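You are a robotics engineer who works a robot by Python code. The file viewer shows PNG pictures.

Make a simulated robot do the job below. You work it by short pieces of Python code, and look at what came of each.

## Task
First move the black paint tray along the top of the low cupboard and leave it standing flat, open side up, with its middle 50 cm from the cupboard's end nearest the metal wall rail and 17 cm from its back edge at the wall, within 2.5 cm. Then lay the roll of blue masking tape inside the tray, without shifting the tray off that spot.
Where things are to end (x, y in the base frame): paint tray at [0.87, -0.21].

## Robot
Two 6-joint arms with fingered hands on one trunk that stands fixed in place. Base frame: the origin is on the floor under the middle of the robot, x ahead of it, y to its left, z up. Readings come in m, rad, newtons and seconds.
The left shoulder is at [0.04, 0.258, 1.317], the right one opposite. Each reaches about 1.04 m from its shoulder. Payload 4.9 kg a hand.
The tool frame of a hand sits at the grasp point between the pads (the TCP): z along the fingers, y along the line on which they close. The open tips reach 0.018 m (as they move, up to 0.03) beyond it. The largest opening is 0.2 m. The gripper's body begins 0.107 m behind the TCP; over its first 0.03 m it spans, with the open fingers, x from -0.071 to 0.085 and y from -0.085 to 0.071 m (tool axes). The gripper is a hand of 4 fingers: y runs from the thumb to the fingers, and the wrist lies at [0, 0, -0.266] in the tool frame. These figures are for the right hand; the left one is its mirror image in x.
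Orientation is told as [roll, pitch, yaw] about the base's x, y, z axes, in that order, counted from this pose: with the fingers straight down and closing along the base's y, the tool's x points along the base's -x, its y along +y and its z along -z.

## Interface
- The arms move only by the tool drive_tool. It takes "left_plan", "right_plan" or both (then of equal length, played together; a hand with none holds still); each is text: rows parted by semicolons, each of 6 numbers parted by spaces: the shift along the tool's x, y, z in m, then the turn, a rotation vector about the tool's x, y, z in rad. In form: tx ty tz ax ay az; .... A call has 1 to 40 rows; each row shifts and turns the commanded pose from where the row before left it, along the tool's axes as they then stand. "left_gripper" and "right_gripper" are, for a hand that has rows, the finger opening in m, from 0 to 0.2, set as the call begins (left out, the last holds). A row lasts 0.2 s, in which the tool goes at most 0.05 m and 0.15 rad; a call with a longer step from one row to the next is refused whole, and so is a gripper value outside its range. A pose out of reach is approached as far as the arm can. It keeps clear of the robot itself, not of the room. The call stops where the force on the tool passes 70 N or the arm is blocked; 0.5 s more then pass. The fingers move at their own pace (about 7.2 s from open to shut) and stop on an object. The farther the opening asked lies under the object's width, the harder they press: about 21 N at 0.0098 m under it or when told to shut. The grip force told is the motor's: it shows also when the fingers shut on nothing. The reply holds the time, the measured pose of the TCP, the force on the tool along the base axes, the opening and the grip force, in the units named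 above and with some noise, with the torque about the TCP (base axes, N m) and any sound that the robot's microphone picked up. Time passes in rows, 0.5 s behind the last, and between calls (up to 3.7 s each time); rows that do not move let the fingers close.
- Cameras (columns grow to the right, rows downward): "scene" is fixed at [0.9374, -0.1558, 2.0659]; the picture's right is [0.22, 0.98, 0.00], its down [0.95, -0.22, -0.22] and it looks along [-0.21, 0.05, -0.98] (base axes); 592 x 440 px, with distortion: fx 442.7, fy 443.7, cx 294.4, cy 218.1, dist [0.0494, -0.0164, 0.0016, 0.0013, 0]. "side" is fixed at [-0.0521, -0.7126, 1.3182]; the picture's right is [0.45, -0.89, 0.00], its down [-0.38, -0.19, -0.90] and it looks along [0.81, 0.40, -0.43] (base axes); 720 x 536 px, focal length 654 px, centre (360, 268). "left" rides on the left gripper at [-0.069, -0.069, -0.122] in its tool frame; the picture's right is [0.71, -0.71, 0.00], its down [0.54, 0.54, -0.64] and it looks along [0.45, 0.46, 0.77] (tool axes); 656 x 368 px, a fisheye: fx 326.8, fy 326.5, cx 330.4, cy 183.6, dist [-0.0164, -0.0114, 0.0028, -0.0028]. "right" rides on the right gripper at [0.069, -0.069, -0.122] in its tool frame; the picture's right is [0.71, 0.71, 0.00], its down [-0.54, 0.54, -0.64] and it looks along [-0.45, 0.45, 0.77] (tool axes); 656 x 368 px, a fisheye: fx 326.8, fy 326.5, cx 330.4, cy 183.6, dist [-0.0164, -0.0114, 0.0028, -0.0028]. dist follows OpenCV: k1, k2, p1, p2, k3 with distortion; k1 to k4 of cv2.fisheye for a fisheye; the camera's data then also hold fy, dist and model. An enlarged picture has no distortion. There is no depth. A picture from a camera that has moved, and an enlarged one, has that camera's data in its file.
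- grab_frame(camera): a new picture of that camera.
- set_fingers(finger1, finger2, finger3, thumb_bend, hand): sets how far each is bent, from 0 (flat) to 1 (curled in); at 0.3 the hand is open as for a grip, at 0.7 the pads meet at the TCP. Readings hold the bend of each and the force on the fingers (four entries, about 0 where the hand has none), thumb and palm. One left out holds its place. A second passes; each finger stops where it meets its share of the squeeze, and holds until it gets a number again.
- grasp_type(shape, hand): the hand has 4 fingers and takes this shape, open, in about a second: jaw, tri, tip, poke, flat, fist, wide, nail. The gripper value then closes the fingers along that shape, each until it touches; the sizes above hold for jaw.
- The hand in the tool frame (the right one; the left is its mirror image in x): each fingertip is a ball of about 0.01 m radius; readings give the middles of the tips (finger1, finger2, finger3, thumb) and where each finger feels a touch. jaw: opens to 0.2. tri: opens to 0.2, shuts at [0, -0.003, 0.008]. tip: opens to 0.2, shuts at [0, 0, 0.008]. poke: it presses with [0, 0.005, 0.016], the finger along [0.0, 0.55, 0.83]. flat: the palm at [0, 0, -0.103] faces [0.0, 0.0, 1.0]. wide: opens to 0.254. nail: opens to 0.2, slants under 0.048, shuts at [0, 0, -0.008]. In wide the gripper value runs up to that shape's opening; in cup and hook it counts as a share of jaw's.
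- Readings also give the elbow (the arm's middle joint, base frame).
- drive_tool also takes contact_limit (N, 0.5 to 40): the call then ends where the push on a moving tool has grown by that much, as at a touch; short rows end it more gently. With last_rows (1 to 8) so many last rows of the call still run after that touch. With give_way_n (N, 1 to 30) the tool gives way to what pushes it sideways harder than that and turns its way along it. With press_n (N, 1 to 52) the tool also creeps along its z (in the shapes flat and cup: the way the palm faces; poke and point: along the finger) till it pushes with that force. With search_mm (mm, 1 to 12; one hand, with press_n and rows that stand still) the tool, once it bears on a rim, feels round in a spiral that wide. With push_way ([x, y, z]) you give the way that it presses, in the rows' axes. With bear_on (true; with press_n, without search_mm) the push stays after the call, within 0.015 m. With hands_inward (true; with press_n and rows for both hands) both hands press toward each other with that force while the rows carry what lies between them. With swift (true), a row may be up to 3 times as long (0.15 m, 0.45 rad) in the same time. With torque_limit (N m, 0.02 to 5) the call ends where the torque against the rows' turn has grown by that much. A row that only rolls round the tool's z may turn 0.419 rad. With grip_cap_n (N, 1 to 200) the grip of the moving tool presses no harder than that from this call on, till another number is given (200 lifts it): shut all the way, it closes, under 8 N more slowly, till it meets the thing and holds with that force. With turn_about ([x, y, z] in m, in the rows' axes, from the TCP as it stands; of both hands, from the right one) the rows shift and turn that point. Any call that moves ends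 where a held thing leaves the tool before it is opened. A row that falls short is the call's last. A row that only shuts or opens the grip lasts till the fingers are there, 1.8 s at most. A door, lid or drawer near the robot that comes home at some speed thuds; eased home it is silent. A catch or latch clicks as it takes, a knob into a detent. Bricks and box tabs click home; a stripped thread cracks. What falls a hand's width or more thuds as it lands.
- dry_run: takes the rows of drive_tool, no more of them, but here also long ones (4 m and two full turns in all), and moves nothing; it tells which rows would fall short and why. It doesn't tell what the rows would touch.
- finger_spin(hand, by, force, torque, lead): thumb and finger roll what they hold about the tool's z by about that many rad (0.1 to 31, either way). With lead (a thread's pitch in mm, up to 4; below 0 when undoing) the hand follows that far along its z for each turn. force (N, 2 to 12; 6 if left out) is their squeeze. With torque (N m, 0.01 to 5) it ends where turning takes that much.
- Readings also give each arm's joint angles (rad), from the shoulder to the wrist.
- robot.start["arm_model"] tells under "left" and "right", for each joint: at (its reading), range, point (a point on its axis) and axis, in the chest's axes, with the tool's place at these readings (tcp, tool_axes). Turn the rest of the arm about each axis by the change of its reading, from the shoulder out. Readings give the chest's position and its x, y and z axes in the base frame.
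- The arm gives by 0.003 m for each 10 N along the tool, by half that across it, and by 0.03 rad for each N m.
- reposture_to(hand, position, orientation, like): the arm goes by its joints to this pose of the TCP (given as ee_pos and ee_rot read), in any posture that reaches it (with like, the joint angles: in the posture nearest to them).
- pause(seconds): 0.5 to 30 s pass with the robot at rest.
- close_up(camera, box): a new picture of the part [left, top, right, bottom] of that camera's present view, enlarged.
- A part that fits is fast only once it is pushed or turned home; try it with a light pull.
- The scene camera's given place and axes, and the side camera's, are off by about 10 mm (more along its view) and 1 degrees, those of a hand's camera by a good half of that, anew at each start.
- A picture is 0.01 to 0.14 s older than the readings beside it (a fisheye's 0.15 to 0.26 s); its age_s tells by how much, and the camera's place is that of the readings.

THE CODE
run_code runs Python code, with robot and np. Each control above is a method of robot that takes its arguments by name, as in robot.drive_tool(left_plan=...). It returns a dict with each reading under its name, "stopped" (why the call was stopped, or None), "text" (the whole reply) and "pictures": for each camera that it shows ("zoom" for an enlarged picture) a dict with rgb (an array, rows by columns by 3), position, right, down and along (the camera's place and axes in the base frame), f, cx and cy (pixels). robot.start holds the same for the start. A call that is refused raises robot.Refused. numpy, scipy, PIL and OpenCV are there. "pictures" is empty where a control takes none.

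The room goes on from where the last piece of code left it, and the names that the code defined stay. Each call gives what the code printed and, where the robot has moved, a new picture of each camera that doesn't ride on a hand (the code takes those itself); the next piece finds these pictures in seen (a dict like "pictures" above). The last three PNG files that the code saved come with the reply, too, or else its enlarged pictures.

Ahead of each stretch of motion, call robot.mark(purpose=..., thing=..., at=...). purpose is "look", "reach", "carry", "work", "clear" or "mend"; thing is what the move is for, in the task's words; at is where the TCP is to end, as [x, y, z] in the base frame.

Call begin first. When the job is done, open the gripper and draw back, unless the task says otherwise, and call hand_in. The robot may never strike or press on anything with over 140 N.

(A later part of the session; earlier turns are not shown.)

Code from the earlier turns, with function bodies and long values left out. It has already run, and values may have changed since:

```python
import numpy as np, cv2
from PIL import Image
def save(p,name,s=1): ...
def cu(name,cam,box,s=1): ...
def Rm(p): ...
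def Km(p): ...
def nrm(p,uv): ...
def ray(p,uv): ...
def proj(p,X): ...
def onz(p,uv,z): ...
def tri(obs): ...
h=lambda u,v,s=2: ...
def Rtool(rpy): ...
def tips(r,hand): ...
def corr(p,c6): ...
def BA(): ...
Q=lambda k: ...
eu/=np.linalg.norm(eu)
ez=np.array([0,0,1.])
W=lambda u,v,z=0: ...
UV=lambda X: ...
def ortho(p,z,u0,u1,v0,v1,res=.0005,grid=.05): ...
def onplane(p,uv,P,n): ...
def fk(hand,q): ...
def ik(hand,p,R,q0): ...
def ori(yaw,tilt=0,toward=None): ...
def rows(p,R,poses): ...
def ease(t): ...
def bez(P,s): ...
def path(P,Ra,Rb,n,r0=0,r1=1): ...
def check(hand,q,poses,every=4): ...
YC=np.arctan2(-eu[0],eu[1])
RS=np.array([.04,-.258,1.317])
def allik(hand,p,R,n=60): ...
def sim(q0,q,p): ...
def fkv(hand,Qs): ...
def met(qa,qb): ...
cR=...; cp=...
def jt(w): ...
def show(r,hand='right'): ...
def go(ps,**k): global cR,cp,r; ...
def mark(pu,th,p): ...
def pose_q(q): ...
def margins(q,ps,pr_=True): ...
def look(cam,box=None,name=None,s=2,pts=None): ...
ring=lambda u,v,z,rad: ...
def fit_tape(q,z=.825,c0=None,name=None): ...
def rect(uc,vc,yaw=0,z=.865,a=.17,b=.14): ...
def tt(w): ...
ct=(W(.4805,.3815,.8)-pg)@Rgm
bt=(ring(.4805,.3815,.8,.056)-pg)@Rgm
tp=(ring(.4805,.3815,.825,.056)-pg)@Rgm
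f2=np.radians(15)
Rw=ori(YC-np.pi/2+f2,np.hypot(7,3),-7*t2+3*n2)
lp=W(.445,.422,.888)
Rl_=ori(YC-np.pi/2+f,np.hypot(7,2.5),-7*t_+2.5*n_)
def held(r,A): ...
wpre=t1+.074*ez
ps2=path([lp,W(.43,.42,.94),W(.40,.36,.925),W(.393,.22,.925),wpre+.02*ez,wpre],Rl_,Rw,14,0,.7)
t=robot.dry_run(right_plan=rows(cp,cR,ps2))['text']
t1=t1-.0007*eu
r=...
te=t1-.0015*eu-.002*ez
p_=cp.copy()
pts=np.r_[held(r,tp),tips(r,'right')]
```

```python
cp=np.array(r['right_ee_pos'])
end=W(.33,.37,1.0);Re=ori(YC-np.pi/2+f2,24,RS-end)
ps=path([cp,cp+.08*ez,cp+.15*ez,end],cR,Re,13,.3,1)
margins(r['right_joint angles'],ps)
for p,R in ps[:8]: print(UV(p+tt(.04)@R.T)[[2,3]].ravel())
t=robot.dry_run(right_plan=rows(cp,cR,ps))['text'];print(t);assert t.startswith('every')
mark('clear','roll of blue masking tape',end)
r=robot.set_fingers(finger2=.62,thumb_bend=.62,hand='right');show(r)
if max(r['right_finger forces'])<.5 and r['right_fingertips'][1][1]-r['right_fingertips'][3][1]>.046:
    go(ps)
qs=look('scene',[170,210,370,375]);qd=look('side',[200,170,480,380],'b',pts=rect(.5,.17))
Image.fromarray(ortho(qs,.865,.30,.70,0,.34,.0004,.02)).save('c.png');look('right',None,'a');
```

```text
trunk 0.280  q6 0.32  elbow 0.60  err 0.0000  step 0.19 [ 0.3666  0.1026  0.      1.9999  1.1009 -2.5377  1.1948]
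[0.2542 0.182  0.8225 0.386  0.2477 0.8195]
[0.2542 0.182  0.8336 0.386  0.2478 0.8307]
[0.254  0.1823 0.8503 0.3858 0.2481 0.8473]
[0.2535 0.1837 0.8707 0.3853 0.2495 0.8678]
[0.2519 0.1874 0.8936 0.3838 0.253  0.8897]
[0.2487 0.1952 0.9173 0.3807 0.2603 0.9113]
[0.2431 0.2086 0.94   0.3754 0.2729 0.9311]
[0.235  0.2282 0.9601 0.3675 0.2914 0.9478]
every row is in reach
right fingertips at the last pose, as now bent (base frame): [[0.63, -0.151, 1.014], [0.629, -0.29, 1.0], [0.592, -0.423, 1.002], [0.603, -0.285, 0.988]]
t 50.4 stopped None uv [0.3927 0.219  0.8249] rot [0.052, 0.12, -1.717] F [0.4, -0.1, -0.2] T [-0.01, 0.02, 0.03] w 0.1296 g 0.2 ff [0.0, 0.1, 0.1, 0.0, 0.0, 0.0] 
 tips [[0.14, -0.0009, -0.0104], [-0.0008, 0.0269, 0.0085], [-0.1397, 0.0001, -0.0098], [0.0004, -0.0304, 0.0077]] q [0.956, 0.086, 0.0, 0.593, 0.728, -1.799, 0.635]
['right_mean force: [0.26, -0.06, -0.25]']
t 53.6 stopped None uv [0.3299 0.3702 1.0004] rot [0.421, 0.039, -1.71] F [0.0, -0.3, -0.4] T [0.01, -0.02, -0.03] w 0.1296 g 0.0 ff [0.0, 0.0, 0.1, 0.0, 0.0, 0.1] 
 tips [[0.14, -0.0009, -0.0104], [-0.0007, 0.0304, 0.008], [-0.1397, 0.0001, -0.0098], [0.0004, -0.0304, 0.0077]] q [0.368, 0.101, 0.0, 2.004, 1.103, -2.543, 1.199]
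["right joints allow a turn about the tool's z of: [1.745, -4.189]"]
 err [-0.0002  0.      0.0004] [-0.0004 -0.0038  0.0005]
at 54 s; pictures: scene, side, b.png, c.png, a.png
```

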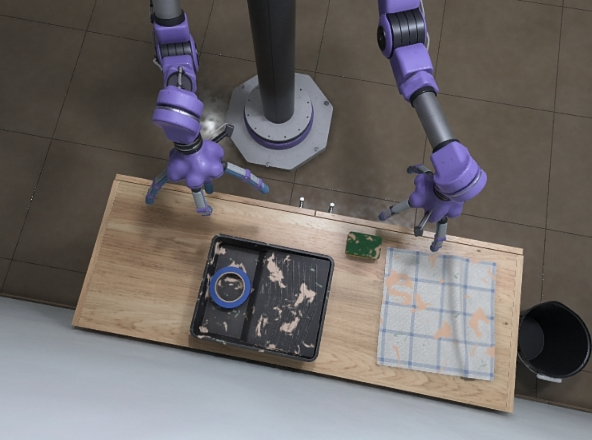

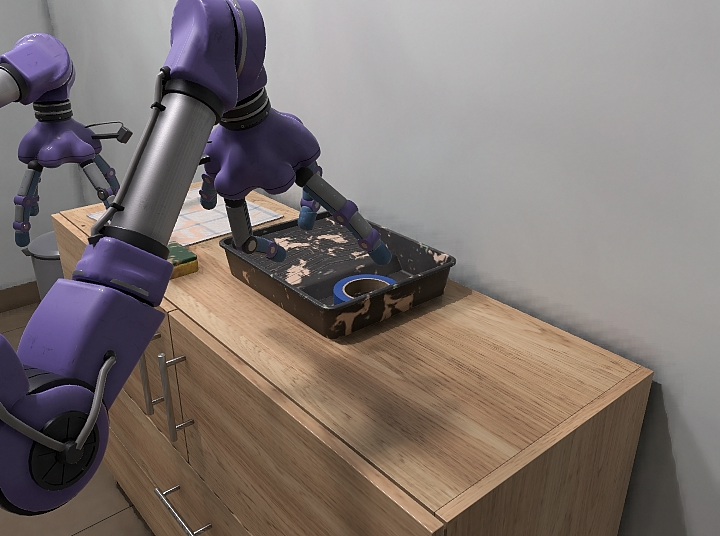

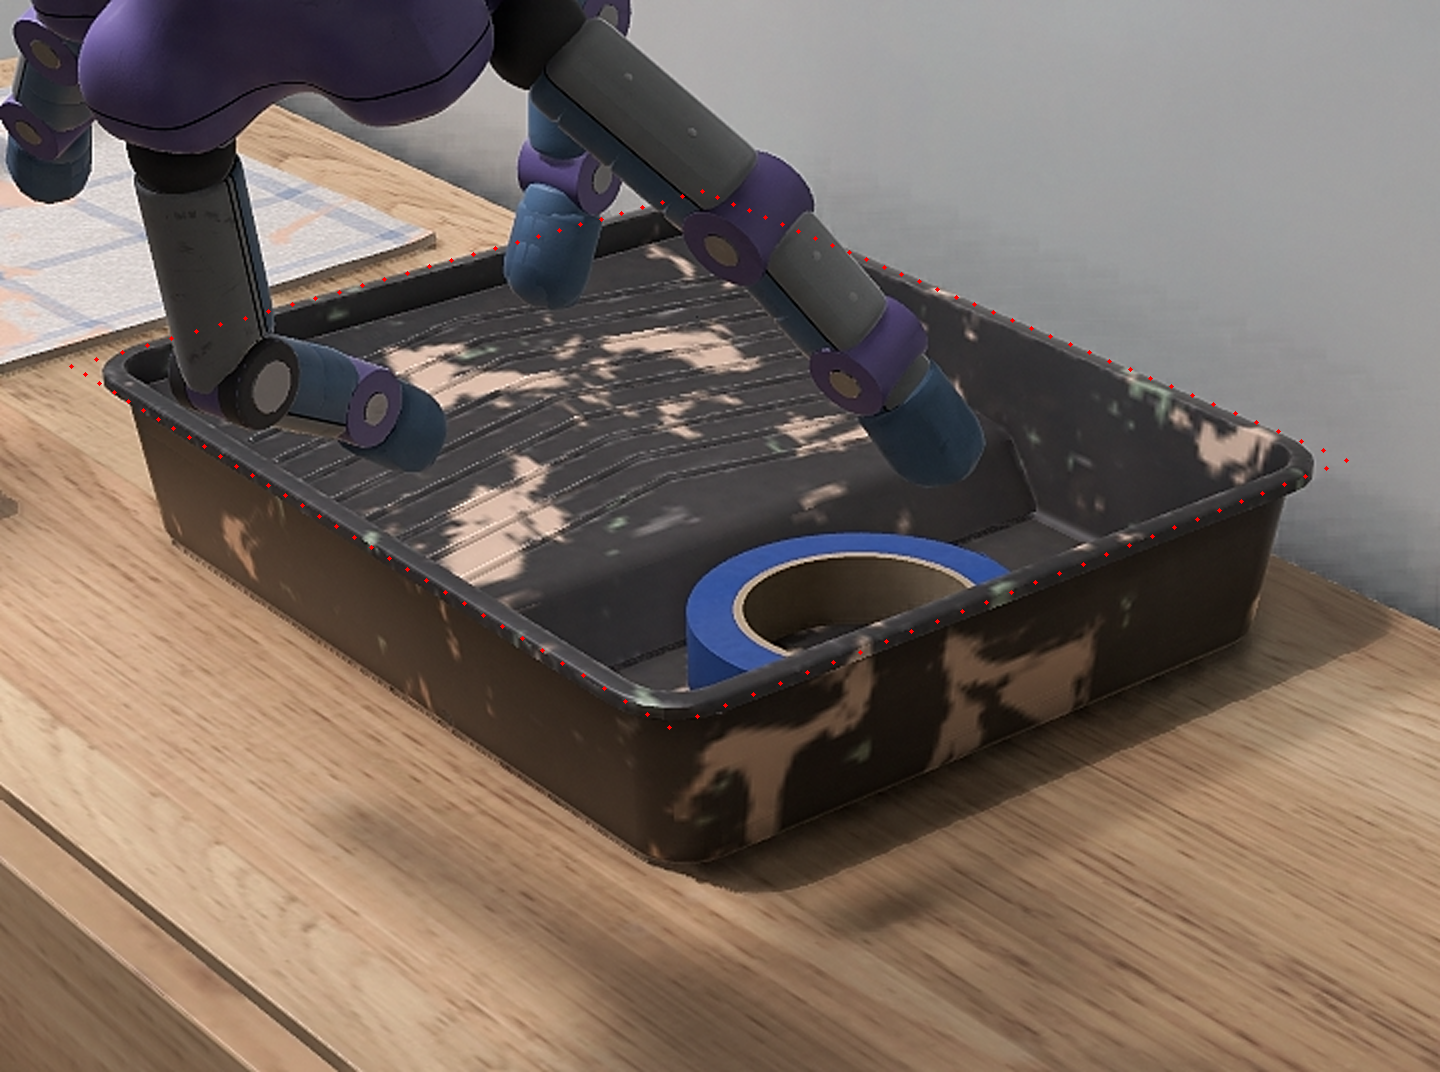

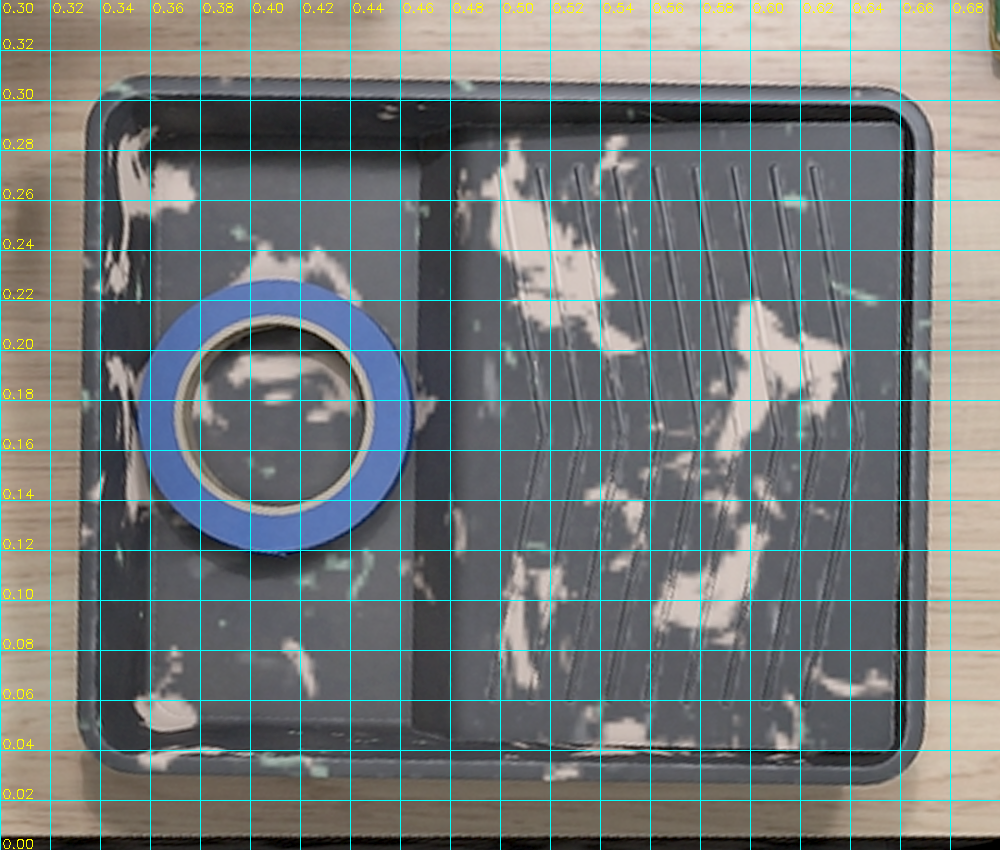

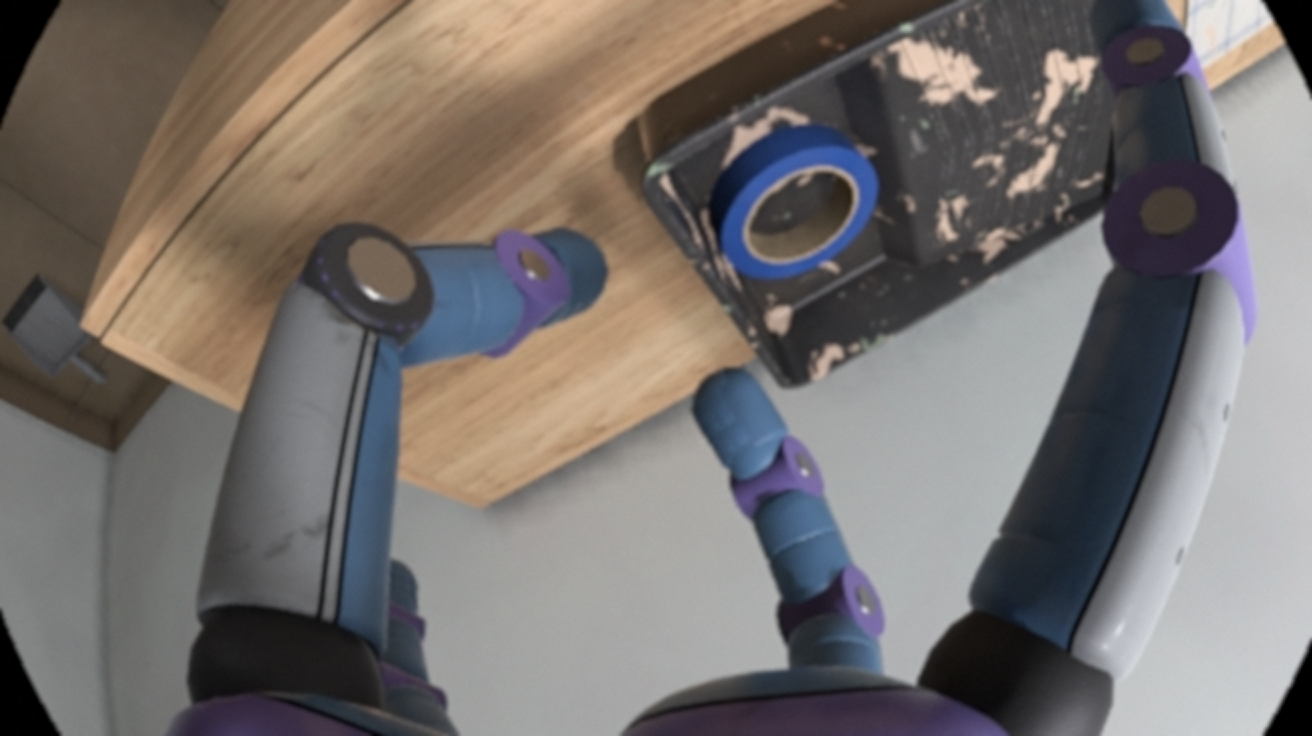

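Request:
hand_in()

```text
Handed in.
```

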